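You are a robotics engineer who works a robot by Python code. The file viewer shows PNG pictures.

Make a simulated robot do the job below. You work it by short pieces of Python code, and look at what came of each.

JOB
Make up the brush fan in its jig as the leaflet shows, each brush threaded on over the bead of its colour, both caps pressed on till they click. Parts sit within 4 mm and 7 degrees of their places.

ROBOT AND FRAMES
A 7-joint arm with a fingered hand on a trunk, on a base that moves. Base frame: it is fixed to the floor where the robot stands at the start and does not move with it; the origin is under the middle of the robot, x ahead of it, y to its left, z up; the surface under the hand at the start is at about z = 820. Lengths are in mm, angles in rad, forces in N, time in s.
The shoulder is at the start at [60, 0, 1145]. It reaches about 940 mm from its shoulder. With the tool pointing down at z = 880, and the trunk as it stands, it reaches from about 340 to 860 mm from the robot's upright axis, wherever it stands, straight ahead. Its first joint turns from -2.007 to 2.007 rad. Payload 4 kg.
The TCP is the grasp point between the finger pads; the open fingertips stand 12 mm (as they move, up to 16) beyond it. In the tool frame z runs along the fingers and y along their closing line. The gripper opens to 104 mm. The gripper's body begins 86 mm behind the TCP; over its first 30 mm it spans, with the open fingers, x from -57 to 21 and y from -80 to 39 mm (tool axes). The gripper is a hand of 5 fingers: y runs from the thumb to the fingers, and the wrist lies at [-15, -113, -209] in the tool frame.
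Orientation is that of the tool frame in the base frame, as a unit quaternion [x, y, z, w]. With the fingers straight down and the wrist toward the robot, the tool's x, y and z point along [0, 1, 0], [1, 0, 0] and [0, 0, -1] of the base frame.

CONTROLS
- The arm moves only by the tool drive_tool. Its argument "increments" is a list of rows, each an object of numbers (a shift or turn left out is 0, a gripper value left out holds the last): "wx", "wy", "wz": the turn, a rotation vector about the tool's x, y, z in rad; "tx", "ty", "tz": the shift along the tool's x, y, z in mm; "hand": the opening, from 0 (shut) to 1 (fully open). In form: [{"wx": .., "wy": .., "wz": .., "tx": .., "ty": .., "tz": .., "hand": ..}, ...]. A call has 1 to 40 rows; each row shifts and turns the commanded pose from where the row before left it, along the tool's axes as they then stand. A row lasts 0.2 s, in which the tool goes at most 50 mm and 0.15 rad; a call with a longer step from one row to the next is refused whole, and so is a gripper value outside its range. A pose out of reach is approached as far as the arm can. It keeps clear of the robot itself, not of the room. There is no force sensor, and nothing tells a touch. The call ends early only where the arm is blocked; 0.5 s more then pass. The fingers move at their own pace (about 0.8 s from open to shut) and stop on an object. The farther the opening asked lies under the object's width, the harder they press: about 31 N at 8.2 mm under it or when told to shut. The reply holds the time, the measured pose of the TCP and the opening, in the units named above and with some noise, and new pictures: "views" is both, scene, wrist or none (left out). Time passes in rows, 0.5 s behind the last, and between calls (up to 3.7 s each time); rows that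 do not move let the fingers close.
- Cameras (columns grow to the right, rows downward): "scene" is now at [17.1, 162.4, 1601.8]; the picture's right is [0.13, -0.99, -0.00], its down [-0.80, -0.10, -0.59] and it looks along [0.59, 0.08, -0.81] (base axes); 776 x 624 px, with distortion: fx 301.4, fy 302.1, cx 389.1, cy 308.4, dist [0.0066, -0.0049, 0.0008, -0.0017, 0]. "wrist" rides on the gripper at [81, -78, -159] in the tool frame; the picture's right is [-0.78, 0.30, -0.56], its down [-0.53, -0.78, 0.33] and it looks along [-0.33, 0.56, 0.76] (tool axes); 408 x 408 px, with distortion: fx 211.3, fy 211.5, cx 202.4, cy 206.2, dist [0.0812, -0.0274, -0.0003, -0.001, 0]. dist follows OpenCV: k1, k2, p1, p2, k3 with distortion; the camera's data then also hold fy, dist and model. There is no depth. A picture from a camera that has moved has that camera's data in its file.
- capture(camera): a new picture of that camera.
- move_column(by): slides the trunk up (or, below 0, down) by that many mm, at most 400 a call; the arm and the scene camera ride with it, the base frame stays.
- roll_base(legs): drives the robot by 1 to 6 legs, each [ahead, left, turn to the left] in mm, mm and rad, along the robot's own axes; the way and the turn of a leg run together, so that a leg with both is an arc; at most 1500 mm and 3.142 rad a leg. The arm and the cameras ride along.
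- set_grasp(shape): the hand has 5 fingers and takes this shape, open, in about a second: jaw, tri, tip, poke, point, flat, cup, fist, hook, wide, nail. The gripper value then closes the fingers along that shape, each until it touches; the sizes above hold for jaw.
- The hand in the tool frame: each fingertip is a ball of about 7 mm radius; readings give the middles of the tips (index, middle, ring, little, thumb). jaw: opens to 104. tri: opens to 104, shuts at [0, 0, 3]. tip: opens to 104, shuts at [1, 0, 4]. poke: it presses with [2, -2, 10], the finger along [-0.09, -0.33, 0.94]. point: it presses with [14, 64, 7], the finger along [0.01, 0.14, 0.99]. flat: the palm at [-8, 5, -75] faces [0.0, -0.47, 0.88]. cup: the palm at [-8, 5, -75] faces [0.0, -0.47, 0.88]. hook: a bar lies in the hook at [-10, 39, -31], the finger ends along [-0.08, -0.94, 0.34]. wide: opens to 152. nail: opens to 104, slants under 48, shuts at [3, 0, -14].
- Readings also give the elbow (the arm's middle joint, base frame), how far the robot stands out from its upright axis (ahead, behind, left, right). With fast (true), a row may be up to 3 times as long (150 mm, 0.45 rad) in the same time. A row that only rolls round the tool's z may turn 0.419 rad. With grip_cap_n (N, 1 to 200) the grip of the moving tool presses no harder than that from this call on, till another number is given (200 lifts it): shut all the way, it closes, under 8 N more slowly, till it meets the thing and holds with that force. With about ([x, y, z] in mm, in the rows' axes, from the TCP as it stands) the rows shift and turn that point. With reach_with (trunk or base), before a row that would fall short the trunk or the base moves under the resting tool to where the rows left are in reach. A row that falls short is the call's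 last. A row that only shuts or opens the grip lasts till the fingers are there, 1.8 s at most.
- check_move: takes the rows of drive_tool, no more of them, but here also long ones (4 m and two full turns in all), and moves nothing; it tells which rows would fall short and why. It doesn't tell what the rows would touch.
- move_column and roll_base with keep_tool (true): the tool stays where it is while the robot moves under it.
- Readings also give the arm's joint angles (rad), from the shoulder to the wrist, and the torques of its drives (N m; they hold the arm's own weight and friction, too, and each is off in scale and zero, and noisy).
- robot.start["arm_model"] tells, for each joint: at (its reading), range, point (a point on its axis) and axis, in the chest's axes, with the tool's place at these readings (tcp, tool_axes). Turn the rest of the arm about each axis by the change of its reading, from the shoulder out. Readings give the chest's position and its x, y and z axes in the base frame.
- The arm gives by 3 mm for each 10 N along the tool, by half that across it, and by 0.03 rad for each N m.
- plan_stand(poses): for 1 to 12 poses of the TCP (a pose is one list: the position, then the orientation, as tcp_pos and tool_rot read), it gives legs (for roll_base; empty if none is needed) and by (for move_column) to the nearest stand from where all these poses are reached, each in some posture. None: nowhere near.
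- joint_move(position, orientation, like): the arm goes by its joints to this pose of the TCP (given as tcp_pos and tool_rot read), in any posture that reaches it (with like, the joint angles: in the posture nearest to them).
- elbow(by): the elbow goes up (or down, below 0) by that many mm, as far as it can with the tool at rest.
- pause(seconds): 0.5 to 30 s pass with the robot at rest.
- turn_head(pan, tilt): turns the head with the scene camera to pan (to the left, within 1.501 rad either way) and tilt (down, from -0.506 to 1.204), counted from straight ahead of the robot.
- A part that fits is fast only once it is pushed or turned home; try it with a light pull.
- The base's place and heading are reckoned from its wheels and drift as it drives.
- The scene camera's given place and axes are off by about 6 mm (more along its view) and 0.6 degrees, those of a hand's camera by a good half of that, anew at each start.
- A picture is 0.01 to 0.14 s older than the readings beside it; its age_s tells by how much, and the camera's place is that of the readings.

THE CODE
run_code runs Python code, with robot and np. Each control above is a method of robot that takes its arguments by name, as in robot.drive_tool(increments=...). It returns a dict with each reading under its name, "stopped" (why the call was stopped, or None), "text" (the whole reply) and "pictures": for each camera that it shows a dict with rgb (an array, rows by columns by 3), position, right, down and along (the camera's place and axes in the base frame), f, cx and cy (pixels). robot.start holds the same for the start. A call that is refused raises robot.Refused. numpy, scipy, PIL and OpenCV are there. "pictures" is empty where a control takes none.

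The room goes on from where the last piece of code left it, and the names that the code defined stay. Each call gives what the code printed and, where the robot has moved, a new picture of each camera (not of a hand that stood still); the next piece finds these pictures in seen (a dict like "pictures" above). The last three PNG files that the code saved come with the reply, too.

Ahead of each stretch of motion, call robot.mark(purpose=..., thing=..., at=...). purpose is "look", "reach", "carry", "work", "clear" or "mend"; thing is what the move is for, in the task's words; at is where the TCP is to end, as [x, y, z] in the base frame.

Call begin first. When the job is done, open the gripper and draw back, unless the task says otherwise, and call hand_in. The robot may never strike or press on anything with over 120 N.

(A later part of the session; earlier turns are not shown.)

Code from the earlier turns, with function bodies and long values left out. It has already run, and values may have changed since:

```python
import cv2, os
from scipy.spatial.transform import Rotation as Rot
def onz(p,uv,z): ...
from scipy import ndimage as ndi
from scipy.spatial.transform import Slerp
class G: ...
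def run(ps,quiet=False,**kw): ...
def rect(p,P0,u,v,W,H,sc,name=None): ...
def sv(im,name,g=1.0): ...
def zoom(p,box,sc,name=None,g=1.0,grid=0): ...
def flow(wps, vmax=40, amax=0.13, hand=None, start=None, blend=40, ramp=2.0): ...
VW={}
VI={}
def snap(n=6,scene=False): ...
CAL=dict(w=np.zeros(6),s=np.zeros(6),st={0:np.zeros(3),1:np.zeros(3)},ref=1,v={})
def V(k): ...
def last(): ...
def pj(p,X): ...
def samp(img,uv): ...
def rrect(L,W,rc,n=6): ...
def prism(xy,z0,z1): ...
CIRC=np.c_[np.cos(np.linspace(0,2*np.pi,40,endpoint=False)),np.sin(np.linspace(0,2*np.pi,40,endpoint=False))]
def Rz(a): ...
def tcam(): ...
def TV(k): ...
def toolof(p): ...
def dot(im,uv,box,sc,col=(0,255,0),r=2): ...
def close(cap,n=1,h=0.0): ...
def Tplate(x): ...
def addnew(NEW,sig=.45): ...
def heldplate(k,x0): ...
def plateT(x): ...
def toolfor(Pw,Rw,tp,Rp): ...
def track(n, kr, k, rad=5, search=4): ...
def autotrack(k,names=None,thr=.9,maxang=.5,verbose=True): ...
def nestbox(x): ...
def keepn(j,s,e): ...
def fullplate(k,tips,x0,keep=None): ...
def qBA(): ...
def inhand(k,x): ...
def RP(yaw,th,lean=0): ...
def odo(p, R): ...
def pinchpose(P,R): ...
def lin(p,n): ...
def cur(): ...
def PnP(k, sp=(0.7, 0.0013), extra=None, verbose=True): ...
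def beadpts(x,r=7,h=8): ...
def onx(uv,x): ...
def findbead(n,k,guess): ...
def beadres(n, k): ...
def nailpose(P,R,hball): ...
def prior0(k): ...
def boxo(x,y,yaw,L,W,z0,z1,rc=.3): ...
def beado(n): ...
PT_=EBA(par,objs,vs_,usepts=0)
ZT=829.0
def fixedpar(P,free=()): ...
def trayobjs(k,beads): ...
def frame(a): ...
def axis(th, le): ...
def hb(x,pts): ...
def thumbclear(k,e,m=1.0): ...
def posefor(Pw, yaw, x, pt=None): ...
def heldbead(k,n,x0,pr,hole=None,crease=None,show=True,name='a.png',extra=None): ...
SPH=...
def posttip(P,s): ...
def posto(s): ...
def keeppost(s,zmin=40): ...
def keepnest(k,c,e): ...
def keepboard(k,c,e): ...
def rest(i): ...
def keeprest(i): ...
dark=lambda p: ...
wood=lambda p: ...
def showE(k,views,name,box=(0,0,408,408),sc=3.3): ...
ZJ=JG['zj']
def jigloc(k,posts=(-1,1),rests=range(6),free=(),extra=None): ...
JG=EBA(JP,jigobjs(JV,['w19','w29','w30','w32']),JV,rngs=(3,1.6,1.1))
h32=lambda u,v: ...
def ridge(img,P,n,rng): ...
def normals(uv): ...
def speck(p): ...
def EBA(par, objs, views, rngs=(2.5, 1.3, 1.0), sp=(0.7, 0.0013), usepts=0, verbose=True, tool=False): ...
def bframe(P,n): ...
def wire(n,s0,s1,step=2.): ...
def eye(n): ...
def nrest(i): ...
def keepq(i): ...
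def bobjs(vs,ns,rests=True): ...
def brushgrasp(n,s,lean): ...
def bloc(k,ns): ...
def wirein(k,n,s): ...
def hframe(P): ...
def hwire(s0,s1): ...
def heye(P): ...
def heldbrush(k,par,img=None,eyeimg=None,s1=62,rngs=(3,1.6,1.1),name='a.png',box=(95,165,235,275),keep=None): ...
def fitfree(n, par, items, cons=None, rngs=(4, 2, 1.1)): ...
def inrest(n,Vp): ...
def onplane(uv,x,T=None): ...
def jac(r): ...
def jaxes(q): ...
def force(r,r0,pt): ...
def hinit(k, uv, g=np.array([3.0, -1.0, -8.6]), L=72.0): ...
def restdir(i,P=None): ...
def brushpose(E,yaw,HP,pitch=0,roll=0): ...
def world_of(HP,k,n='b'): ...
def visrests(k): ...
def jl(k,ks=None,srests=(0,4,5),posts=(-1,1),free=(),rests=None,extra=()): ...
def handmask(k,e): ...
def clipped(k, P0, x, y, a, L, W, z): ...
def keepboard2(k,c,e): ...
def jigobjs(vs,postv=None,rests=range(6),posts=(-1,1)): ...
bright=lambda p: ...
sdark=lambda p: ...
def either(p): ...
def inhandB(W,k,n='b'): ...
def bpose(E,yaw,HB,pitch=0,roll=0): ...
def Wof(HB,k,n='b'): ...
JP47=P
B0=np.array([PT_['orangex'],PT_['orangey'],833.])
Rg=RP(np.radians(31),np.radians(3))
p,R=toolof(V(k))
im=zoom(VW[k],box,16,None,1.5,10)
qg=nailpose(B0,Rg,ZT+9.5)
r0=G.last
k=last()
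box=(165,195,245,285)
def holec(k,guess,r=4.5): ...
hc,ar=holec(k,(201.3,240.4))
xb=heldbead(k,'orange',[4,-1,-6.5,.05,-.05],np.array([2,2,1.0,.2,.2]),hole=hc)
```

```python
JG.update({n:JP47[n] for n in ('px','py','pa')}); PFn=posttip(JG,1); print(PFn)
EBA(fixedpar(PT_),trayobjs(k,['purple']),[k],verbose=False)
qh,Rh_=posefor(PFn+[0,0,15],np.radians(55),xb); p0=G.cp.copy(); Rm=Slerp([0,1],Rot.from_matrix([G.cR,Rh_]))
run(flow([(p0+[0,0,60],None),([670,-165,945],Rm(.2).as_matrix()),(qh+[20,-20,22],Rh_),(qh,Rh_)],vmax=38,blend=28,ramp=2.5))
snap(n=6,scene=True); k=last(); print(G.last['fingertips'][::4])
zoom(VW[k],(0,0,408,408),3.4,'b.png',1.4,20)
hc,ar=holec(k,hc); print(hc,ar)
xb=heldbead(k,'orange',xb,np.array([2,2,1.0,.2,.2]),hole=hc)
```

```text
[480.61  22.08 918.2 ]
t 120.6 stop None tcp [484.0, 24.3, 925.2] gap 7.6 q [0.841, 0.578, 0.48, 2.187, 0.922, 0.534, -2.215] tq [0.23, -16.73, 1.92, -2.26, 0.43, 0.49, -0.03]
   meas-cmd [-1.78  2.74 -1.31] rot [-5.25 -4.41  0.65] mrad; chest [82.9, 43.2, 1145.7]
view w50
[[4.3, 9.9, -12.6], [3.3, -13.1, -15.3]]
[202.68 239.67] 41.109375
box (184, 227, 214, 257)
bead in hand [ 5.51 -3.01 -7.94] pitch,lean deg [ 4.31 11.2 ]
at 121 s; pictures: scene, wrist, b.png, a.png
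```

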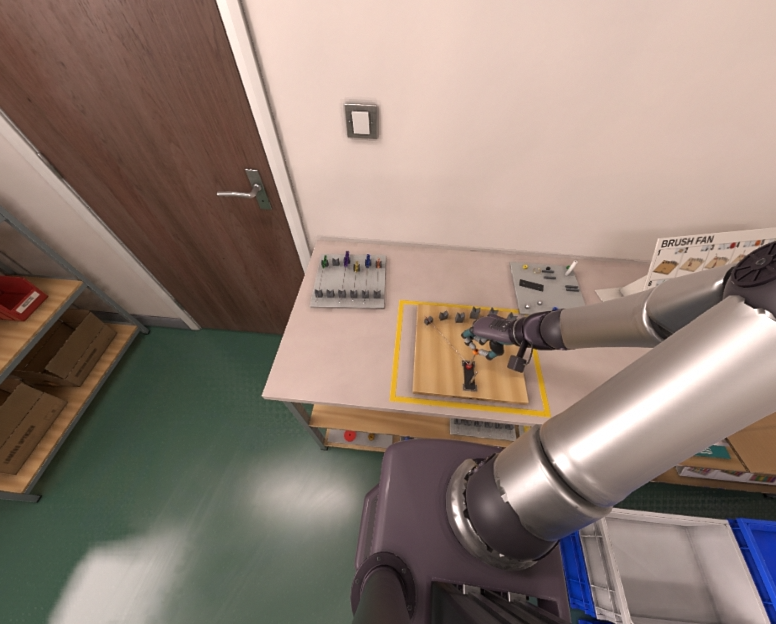

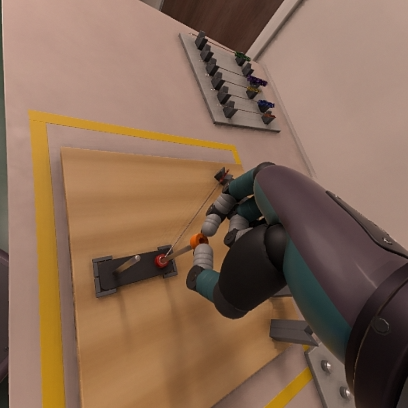

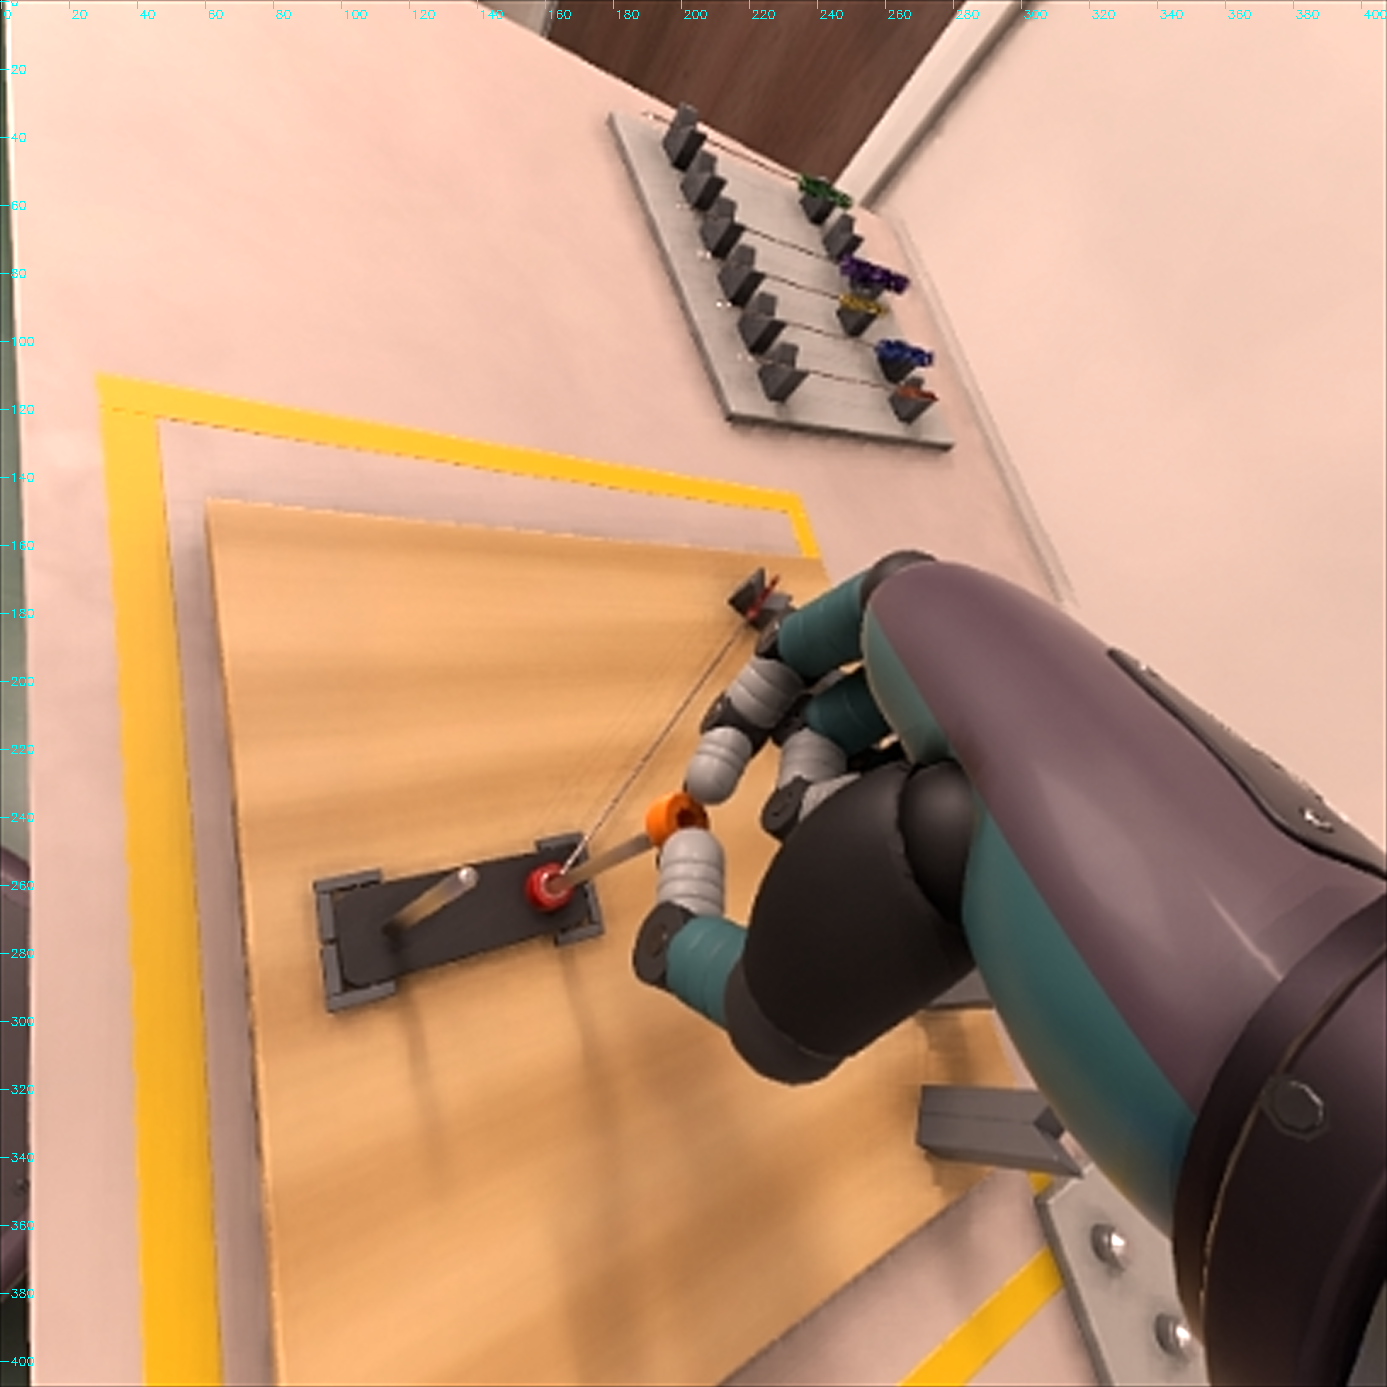

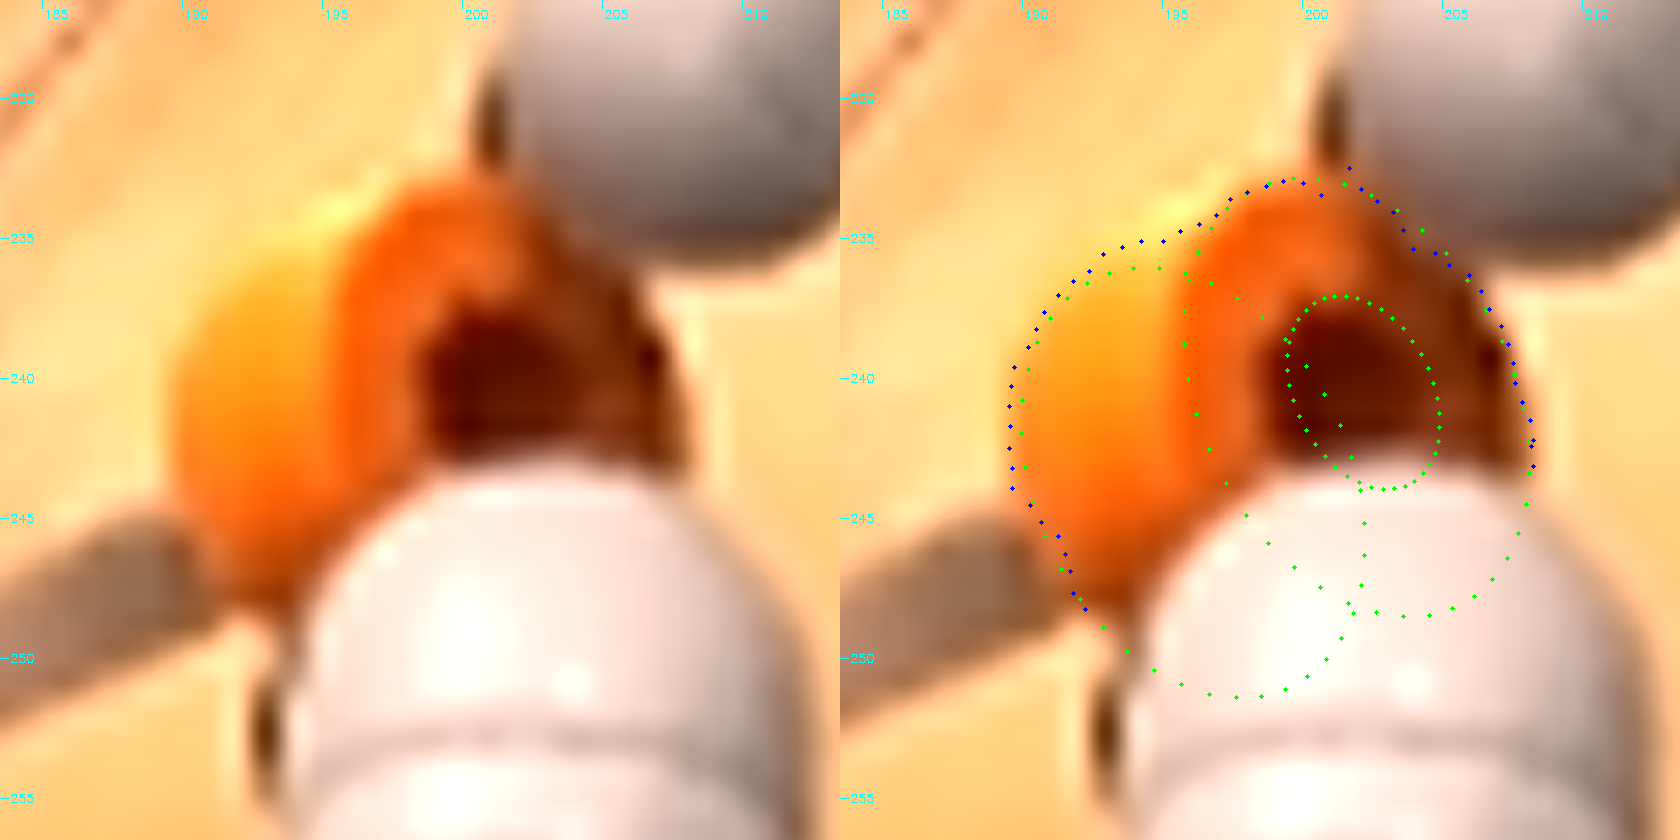

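```python
xb=np.array([4.86,-2.32,-6.53,np.radians(-1.5),np.radians(2)])
k='w50'; VI[k]['mask']=[((198,241),(198,241),12)]
P=jl(k,'s50',free=('px','py','pa'),srests=(0,1)); PFn=posttip(P,1); print(PFn,posttip(P,-1))
showE(k,[k,'s50'],'a.png',(40,130,330,360),4.8)
p,R=toolof(V(k)); print('bead',p+R@xb[:3],'-post',p+R@xb[:3]-PFn, 'axis',R@axis(*xb[3:]))
box=(455,335,505,395); im=zoom(VW['s50'],box,20,None,1.1,10); dot(im,pj(V('s50'),np.r_[hb(xb,prism(CIRC[::3]*7,-4,4))@R.T+p,[PFn,PFn-[0,0,20],PFn-[0,0,40],posttip(P,-1)]]),box,20,r=2); sv(im,'b.png')
```

```text
rests [5] tcp [483.56  23.81 924.66] -cmd [-2.22  2.25 -1.85] dv [-1.17  1.2  -2.94 -0.18 -6.97 -4.69] {'px': np.float64(0.66), 'py': np.float64(1.804), 'pa': np.float64(0.037)}
[481.23  24.8  918.2 ] [431.27  21.59 918.2 ]
bead [478.33  24.41 931.29] -post [-2.9  -0.39 13.09] axis [ 0.01 -0.01  1.  ]
at 121 s; pictures: a.png, b.png
```

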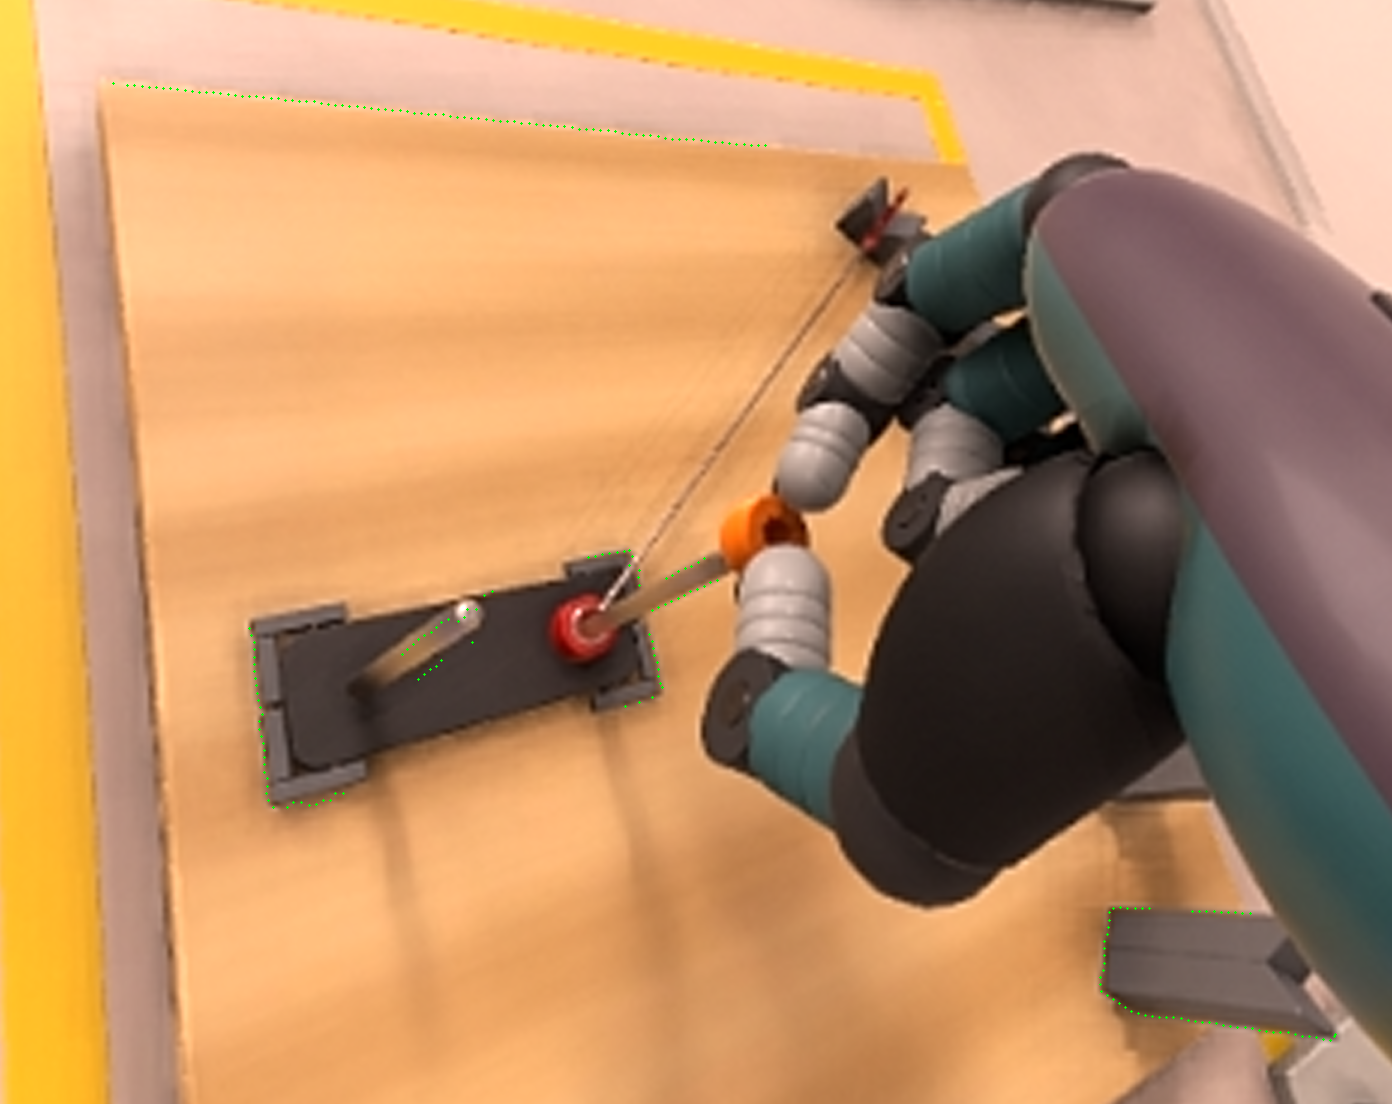

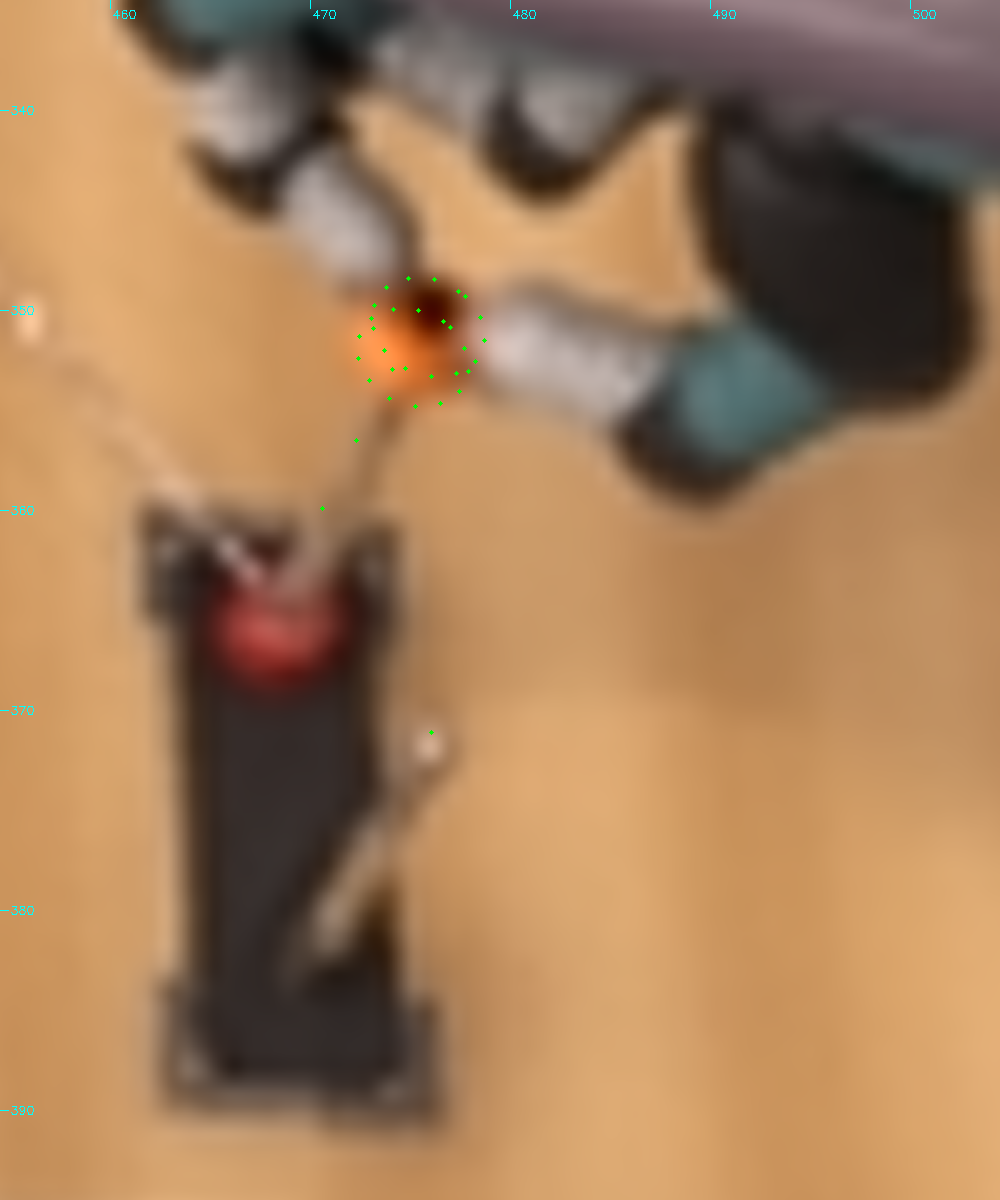

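```python
ks_=[k for k in VW if k[0]=='w']
vis=[]
for k in ks_:
    c=V(k); d=PFn-[25,0,40]-c['position']; 
    if d@c['along']/np.linalg.norm(d)>.7 and np.linalg.norm(d)<420: vis.append(k)
print([(k,VI[k]['stand']) for k in vis]); print(CAL['st'],CAL['w'])
ims=[]
for k in vis:
    im=np.ascontiguousarray(np.clip(VW[k]['rgbf']*1.3,0,255).astype(np.uint8)); cv2.putText(im,k,(5,20),0,.7,(0,255,255),2); ims.append(im)
while len(ims)%4: ims.append(ims[0]*0)
sv(np.vstack([np.hstack(ims[i:i+4]) for i in range(0,len(ims),4)]),'a.png')
```

```text
[('w13', 2), ('w14', 2), ('w15', 2), ('w16', 2), ('w17', 2), ('w18', 2), ('w19', 2), ('w29', 2), ('w30', 2), ('w31', 2), ('w32', 2), ('w44', 2), ('w45', 2), ('w46', 2), ('w47', 2), ('w50', 2)]
{0: array([-0.04, -1.63,  0.  ]), 1: array([0., 0., 0.]), 2: array([-0.94, -0.84, -0.  ])} [ 0.73  1.14  3.82 -0.   -0.    0.01]
at 121 s; pictures: a.png
```

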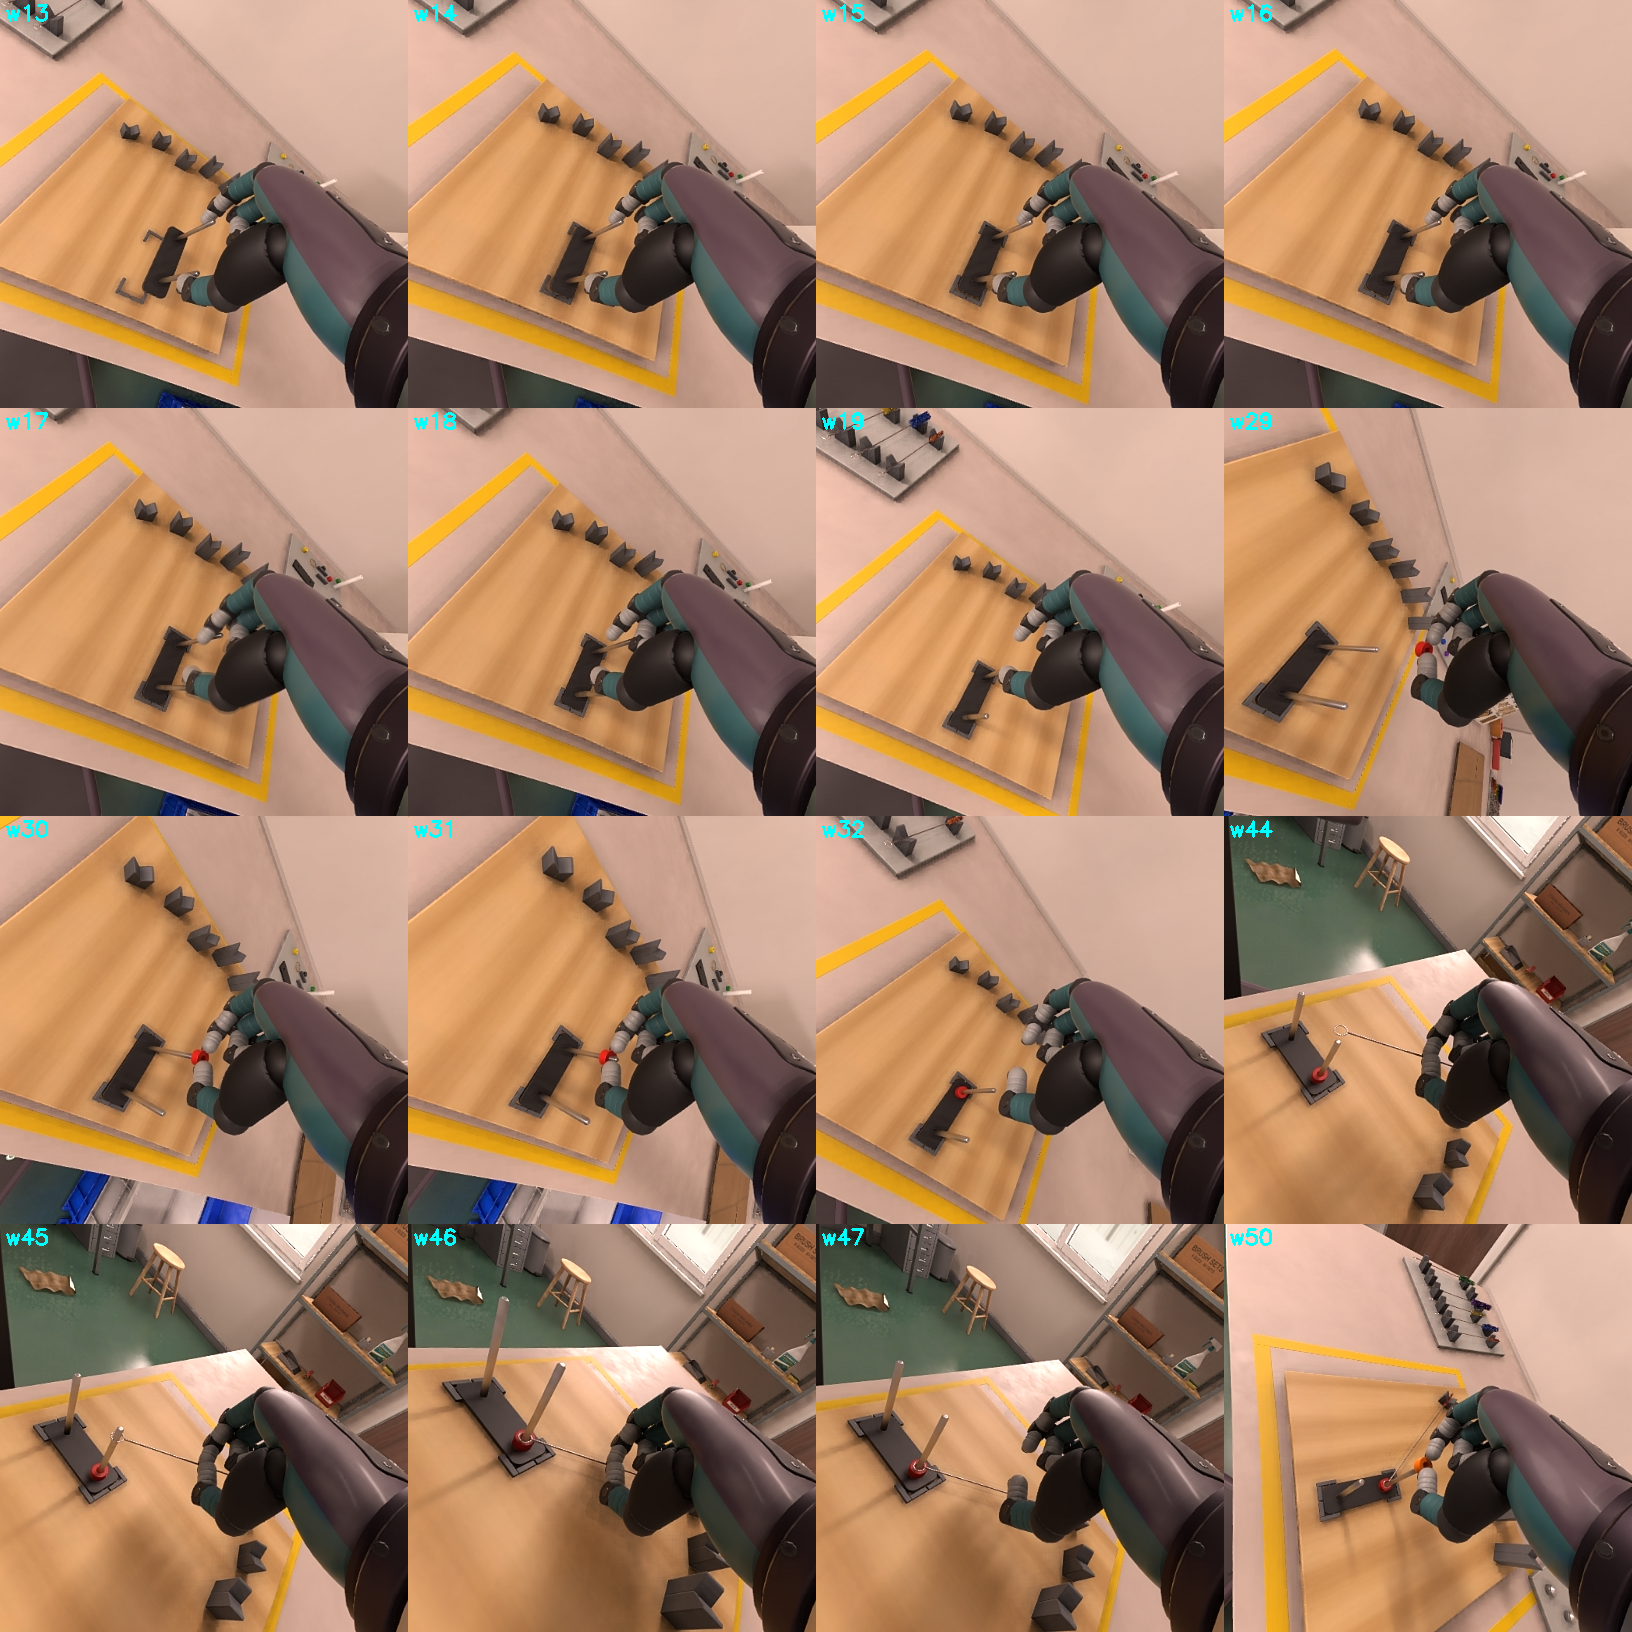

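```python
def ptip(P,s,g=''): return np.array([P['px'+g]+s*P['ps']*np.cos(P['pa'+g]),P['py'+g]+s*P['ps']*np.sin(P['pa'+g]),P['zj']+P['pH']])
def overplate(c,e,m=0.):
    X=(onz(c,e,ZJ+3).reshape(-1,3)-[JG['nx'],JG['ny'],0])@Rz(JG['na']); return (abs(X[:,0])<43.5+m)&(abs(X[:,1])<np.where(abs(X[:,0])>25-m,18.2,14.2)+m)
def segd(e,a,b): t=np.clip((e-b)@(a-b)/((a-b)@(a-b)),0,1); return np.linalg.norm(e-b-t[:,None]*(a-b),axis=1)
def offposts(c,e,m=1.5):
    ok=np.ones(len(e),bool)
    for s in(-1,1):
        t=posttip(JG,s); a,b=pj(c,[t,t-[0,0,75]]); rr=c['f']*2.5/np.linalg.norm(t-c['position']); ok&=segd(e,a,b)>rr+m
    return ok
def jobjs(k,g='',posts=(-1,1),rests=None,plate=True,zmin=38):
    o=[(lambda P:boxo(P['nx'],P['ny'],P['na'],P['nL'],P['nW'],P['zj'],P['zj']+P['nH']),dark,[k],lambda k,c,e:(abs(((onz(c,e,ZJ+1).reshape(-1,3)-[JG['nx'],JG['ny'],0])@Rz(JG['na']))[:,0])>31)&offposts(c,e,2.5))]
    f=clipped(k,JG,'jx','jy','ja','jL','jW',lambda P:P['zj'])
    if f: o.append((f,wood,[k],lambda k,c,e:keepboard2(k,c,e)&offposts(c,e,3)))
    o+=[(rest(i),dark,[k],keeprest(i)) for i in (visrests(k) if rests is None else rests)]
    def top(s,z):
        def f(c,e): a,b=pj(c,[posttip(JG,s),posttip(JG,s)-[0,0,z]]); return ((e-b)@(a-b))>0
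        return f
    for s in posts:
        po=lambda P,s=s:np.r_[SPH*P['pr'],np.c_[CIRC*P['pr'],np.full(40,-60.)]]+ptip(P,s,g)
        o.append((po,dark,[k],lambda k,c,e,s=s:top(s,zmin)(c,e)&~overplate(c,e,2.5)))
        o.append((po,bright,[k],lambda k,c,e,s=s:top(s,zmin)(c,e)&overplate(c,e,-2)))
    if plate and posts: o.append((lambda P:boxo(P['px'+g],P['py'+g],P['pa'+g],78,P['pW'],P['zj'],P['zj']+3,rc=5),dark,[k],lambda k,c,e:(abs(((onz(c,e,ZJ+1).reshape(-1,3)-[JG['nx'],JG['ny'],0])@Rz(JG['na']))[:,0])<20)&offposts(c,e,3)))
    return o
JG['pW']=28.
views=['w18','w19','w29','w30','w32','w44','w45','w46','w47','w50']
VI['w30']['mask']=[((199,241),(199,241),13)]; VI['w29']['mask']=[((199,241),(199,241),13)]
objs=[]
for k in views:
    g={'w18':'A','w19':'A','w29':'A','w30':'A','w32':'B','w44':'B','w47':'C','w50':'C'}.get(k)
    objs+=jobjs(k,g or '',posts=() if g is None else ((-1,) if k=='w18' else (-1,1)))
par={}
for n,v in JG.items():
    s_=1e-3 if n in('px','py','pa','bias') else (.02 if n[-1]=='a' else 1.5)
    par[n]=(v,s_)
par['bias']=(0,.1); par['ps']=(25.,.05); par['pr']=(2.5,.05); par['pW']=(28,.3); par['nH']=(3,.3); par['zj']=(JG['zj'],.5)
for g in 'ABC': par['px'+g]=(JG['px'],1.5); par['py'+g]=(JG['py'],1.5); par['pa'+g]=(JG['pa'],.03)
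CALv_bak={k:v.copy() for k,v in CAL['v'].items()}; JG_bak=dict(JG)
import time; t0=time.time()
PG=EBA(par,objs,views,rngs=(2.5,1.4,1.1),sp=(.9,.002)); print(time.time()-t0)
for g in 'ABC': print(g,ptip(PG,1,g),ptip(PG,-1,g))
showE('w50',views,'a.png',(40,130,330,360),4.8); showE('w47',views,'b.png',(0,120,320,408),4.2)
```

```text
{'zj': 839.609, 'bias': 0.028, 'nx': 455.068, 'ny': 22.201, 'na': 0.067, 'nL': 86.885, 'nW': 34.03, 'nH': 2.799, 'rW': 21.993, 'rT': 14.151, 'pH': 77.305, 'pr': 2.452, 'ps': 25.046, 'jx': 541.453, 'jy': 25.864, 'ja': 0.05, 'jL': 289.717, 'jW': 296.71, 'r0x': 613.48, 'r0y': 142.485, 'r0a': 0.735, 'r0h': 19.39, 'r1x': 635.059, 'r1y': 98.045, 'r1a': 0.43, 'r1h': 26.907, 'r2x': 632.113, 'r2y': 49.352, 'r2a': 0.215, 'r2h': 35.514, 'r3x': 652.433, 'r3y': 4.453, 'r3a': -0.107, 'r3h': 43.574, 'r4x': 647.872, 'r4y': -45.181, 'r4a': -0.381, 'r4h': 52.221, 'r5x': 627.986, 'r5y': -93.91, 'r5a': -0.678, 'r5h': 59.688, 'pW': 27.71, 'pxA': 454.785, 'pyA': 21.578, 'paA': 0.042, 'pxB': 454.672, 'pyB': 21.694, 'paB': 0.029, 'pxC': 454.682, 'pyC': 22.944, 'paC': 0.038}
w18 dv [-0.42 -0.51  0.69 -1.72  0.8   0.31] [457.93  39.94 914.57]
w19 dv [-0.17  0.3   0.64 -0.21  0.28  0.5 ] [476.84  36.54 966.23]
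w29 dv [ 0.01  0.49 -0.48 -1.88 -1.82 -0.6 ] [490.38   8.29 956.71]
w30 dv [ 1.06 -0.37 -0.64 -2.67 -0.65 -1.01] [480.74  16.01 923.28]
w32 dv [-0.13  0.27 -1.12 -2.7   0.25  0.43] [491.22  47.09 969.2 ]
w44 dv [-0.5  -0.7   2.08 -9.07 -1.37  0.6 ] [531.64  72.08 932.86]
w45 dv [ 0.8  -0.49  0.52 -7.17 -1.22 -1.71] [533.92  74.45 900.98]
w46 dv [ 0.88 -1.04  0.34  0.28  0.21 -0.01] [531.87  75.19 845.08]
w47 dv [ 0.06  0.08  1.23 -7.28 -0.44  0.19] [531.59  75.49 889.22]
w50 dv [ 0.01  0.21 -3.12  2.18 -3.45 -2.9 ] [484.14  23.38 924.16]
30.035890102386475
A [479.81  22.63 916.91] [429.76  20.53 916.91]
B [479.71  22.41 916.91] [429.64  20.97 916.91]
C [479.71  23.9  916.91] [429.65  21.99 916.91]
at 121 s; pictures: a.png, b.png
```

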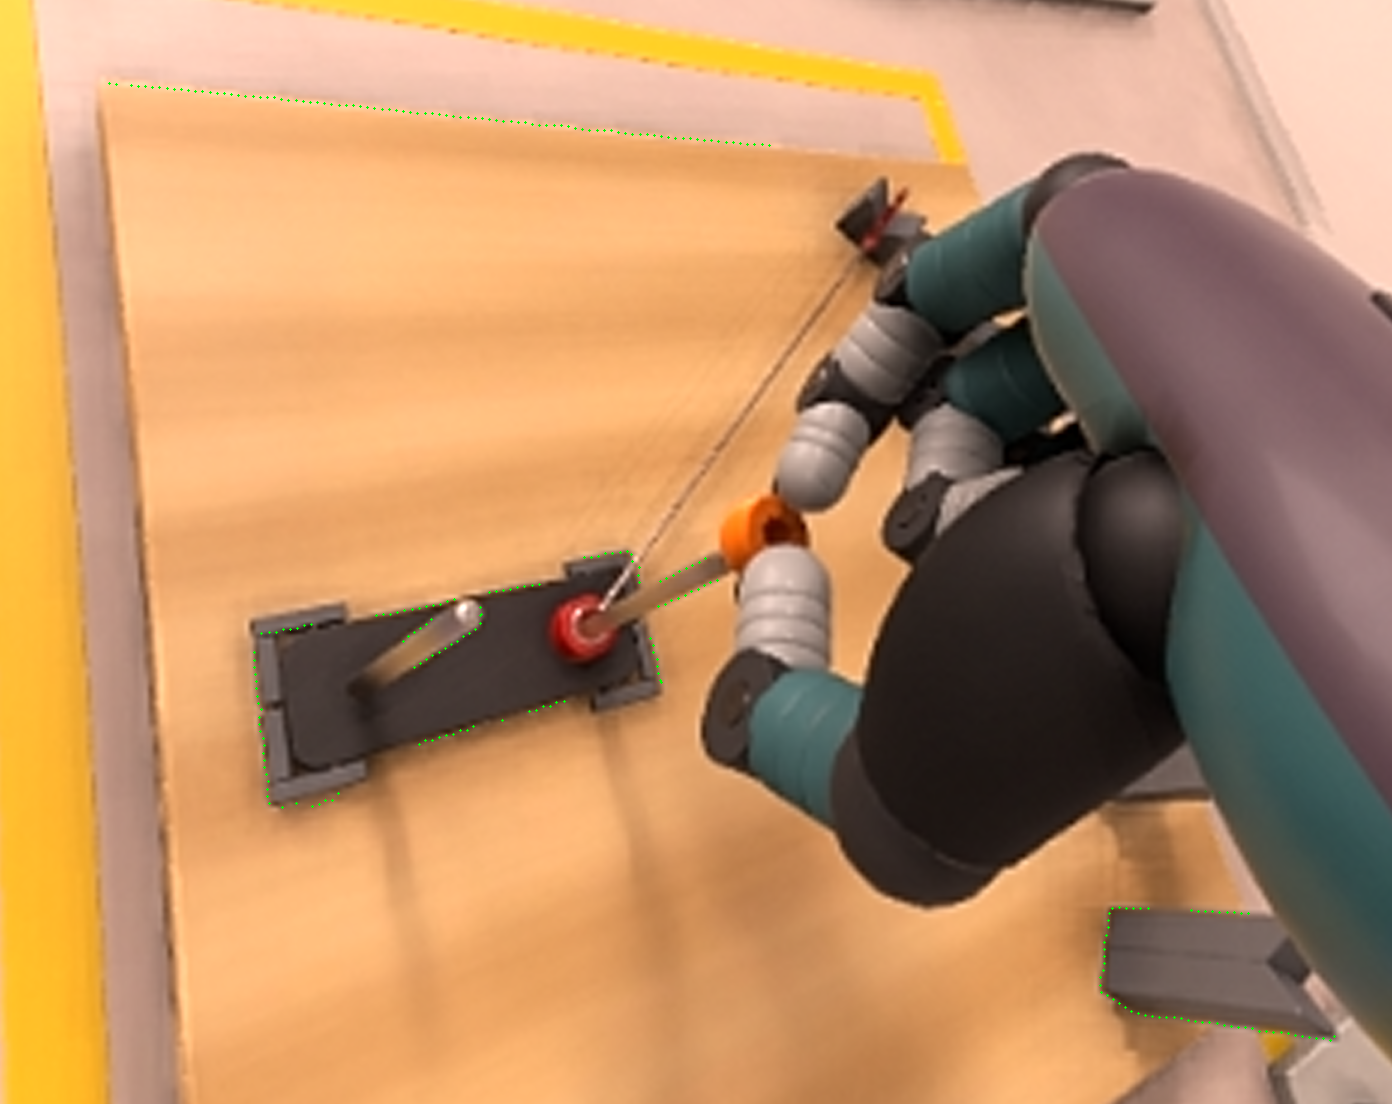

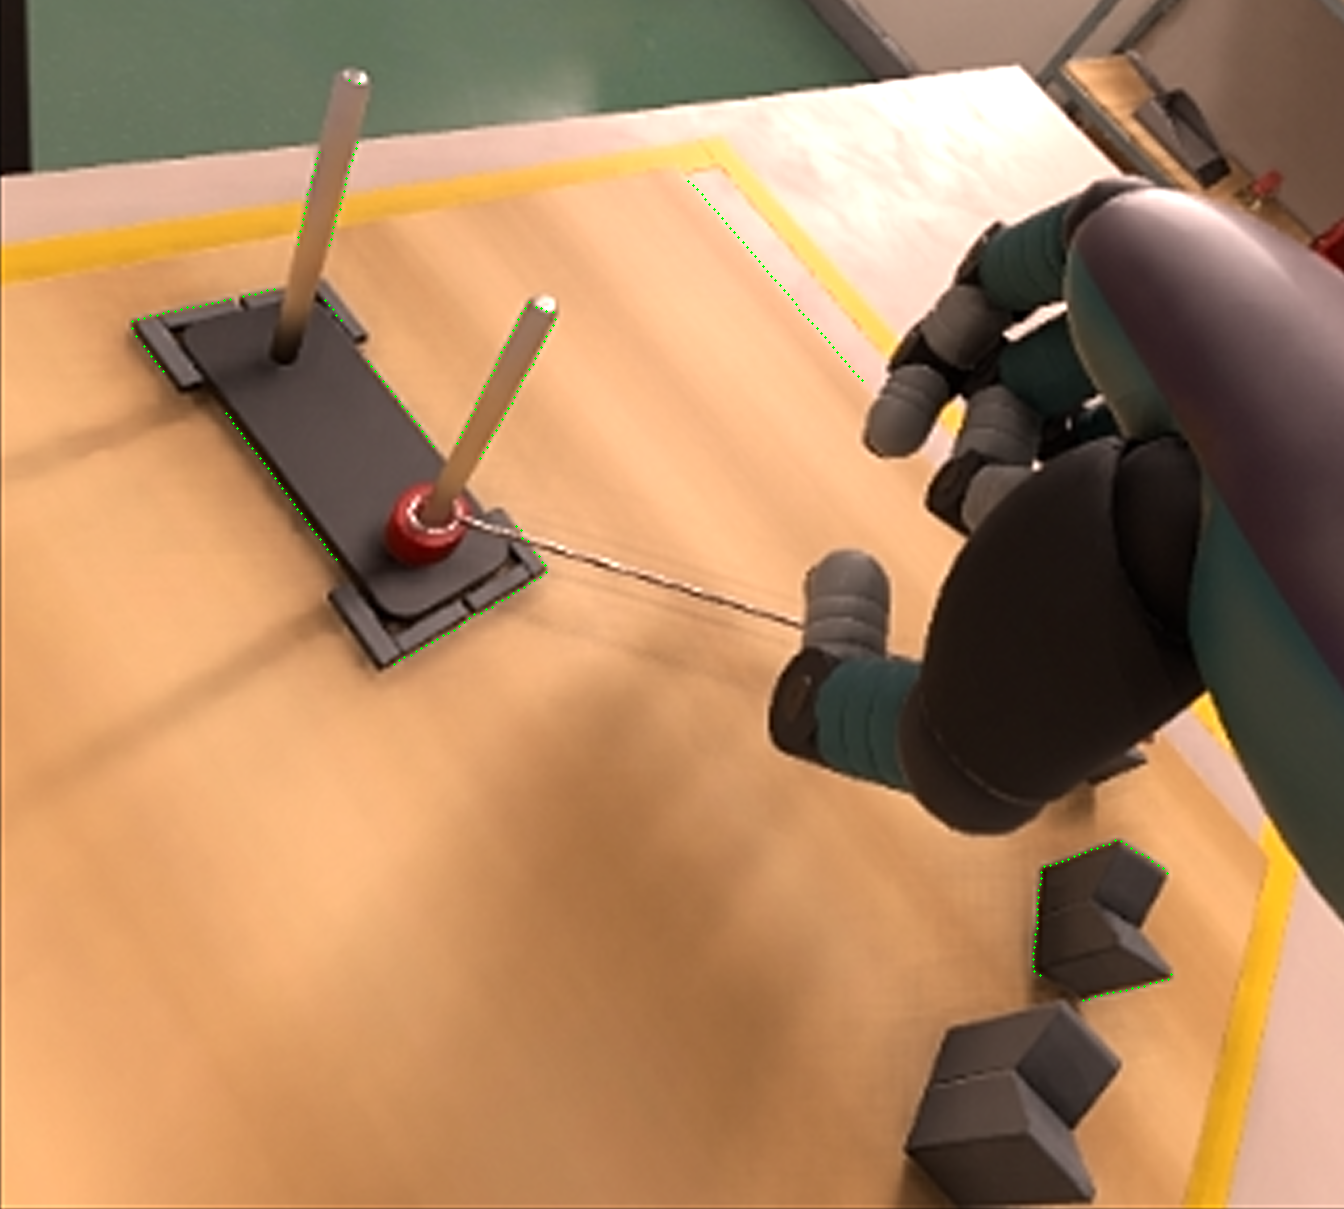

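```python
ims=[]
for k in ['w50','w46','w47','w30']:
    im=np.ascontiguousarray(np.clip(rect(V(k),np.array([405.,47,ZJ+3]),np.array([1.,0,0]),np.array([0,-1.,0]),100,50,7.5)*1.8,0,255).astype(np.uint8))
    for X,col in [(boxo(PG['nx'],PG['ny'],PG['na'],PG['nL'],PG['nW'],0,1),(0,255,0)),(boxo(JG['nx'],JG['ny'],JG['na'],JG['nL'],JG['nW'],0,1),(255,0,255))]:
        h=cv2.convexHull(((X[:,:2]-[405,47])*[7.5,-7.5]).astype(np.int32)); cv2.polylines(im,[h],True,col,1)
    ims.append(im)
sv(np.vstack([np.hstack(ims[:2]),np.hstack(ims[2:])]),'a.png')
```

```text
at 121 s; pictures: a.png
```

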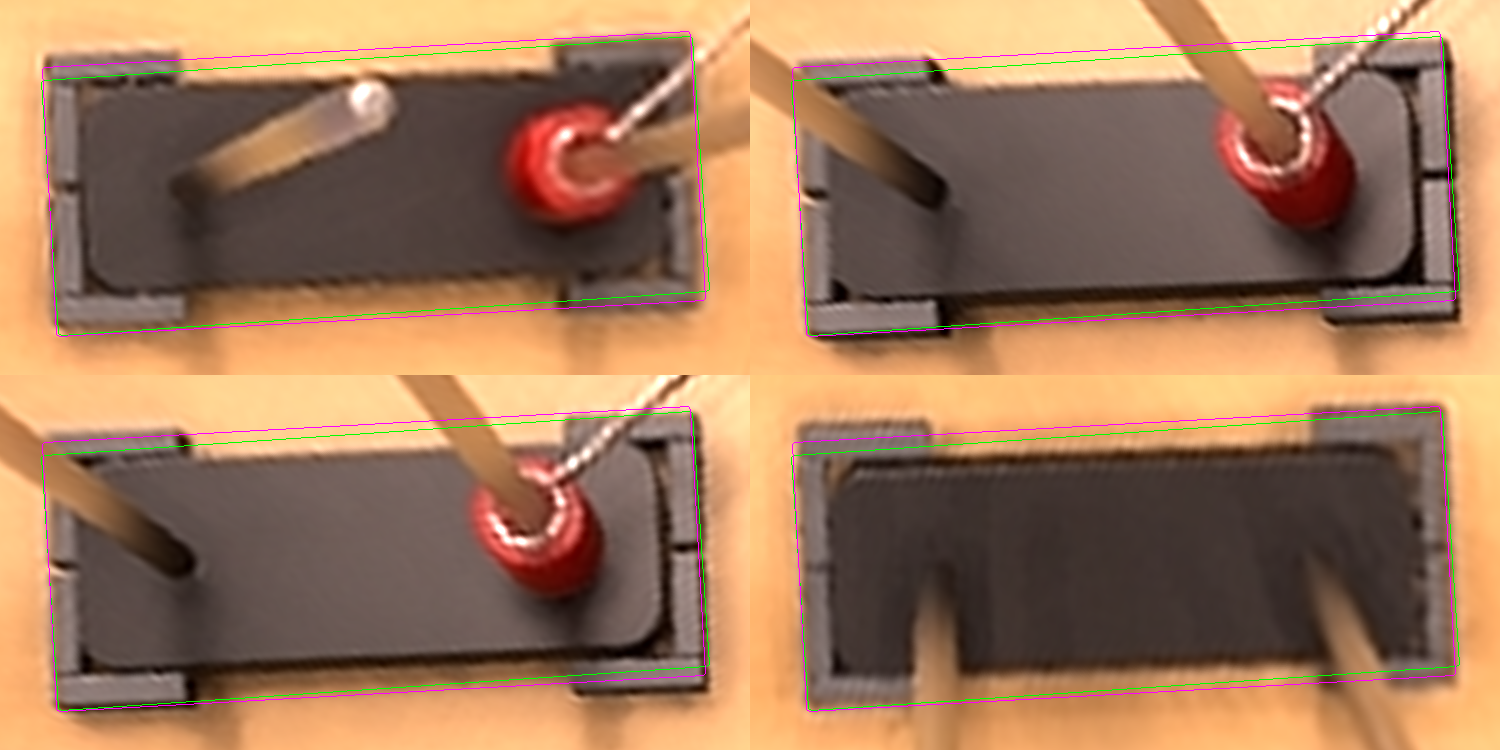

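```python
print(rrect(86,36,.3,2))
ims=[]
for k in ['w50','w32','w19','s48']:
    im=np.ascontiguousarray(np.clip(rect(V(k),np.array([375.,195,ZJ]),np.array([1.,0,0]),np.array([0,-1.,0]),340,340,2.2)*1.3,0,255).astype(np.uint8))
    for X,col in [(boxo(PG['jx'],PG['jy'],PG['ja'],PG['jL'],PG['jW'],0,1),(0,255,0))]+[(rest(i)(PG),(0,255,0)) for i in range(6)]:
        h=cv2.convexHull(((X[:,:2]-[375,195])*[2.2,-2.2]).astype(np.int32)); cv2.polylines(im,[h],True,col,1)
    ims.append(im)
sv(np.vstack([np.hstack(ims[:2]),np.hstack(ims[2:])]),'a.png')
```

```text
[[ 43.   17.7]
 [ 42.7  18. ]
 [-42.7  18. ]
 [-43.   17.7]
 [-43.  -17.7]
 [-42.7 -18. ]
 [ 42.7 -18. ]
 [ 43.  -17.7]]
at 121 s; pictures: a.png
```

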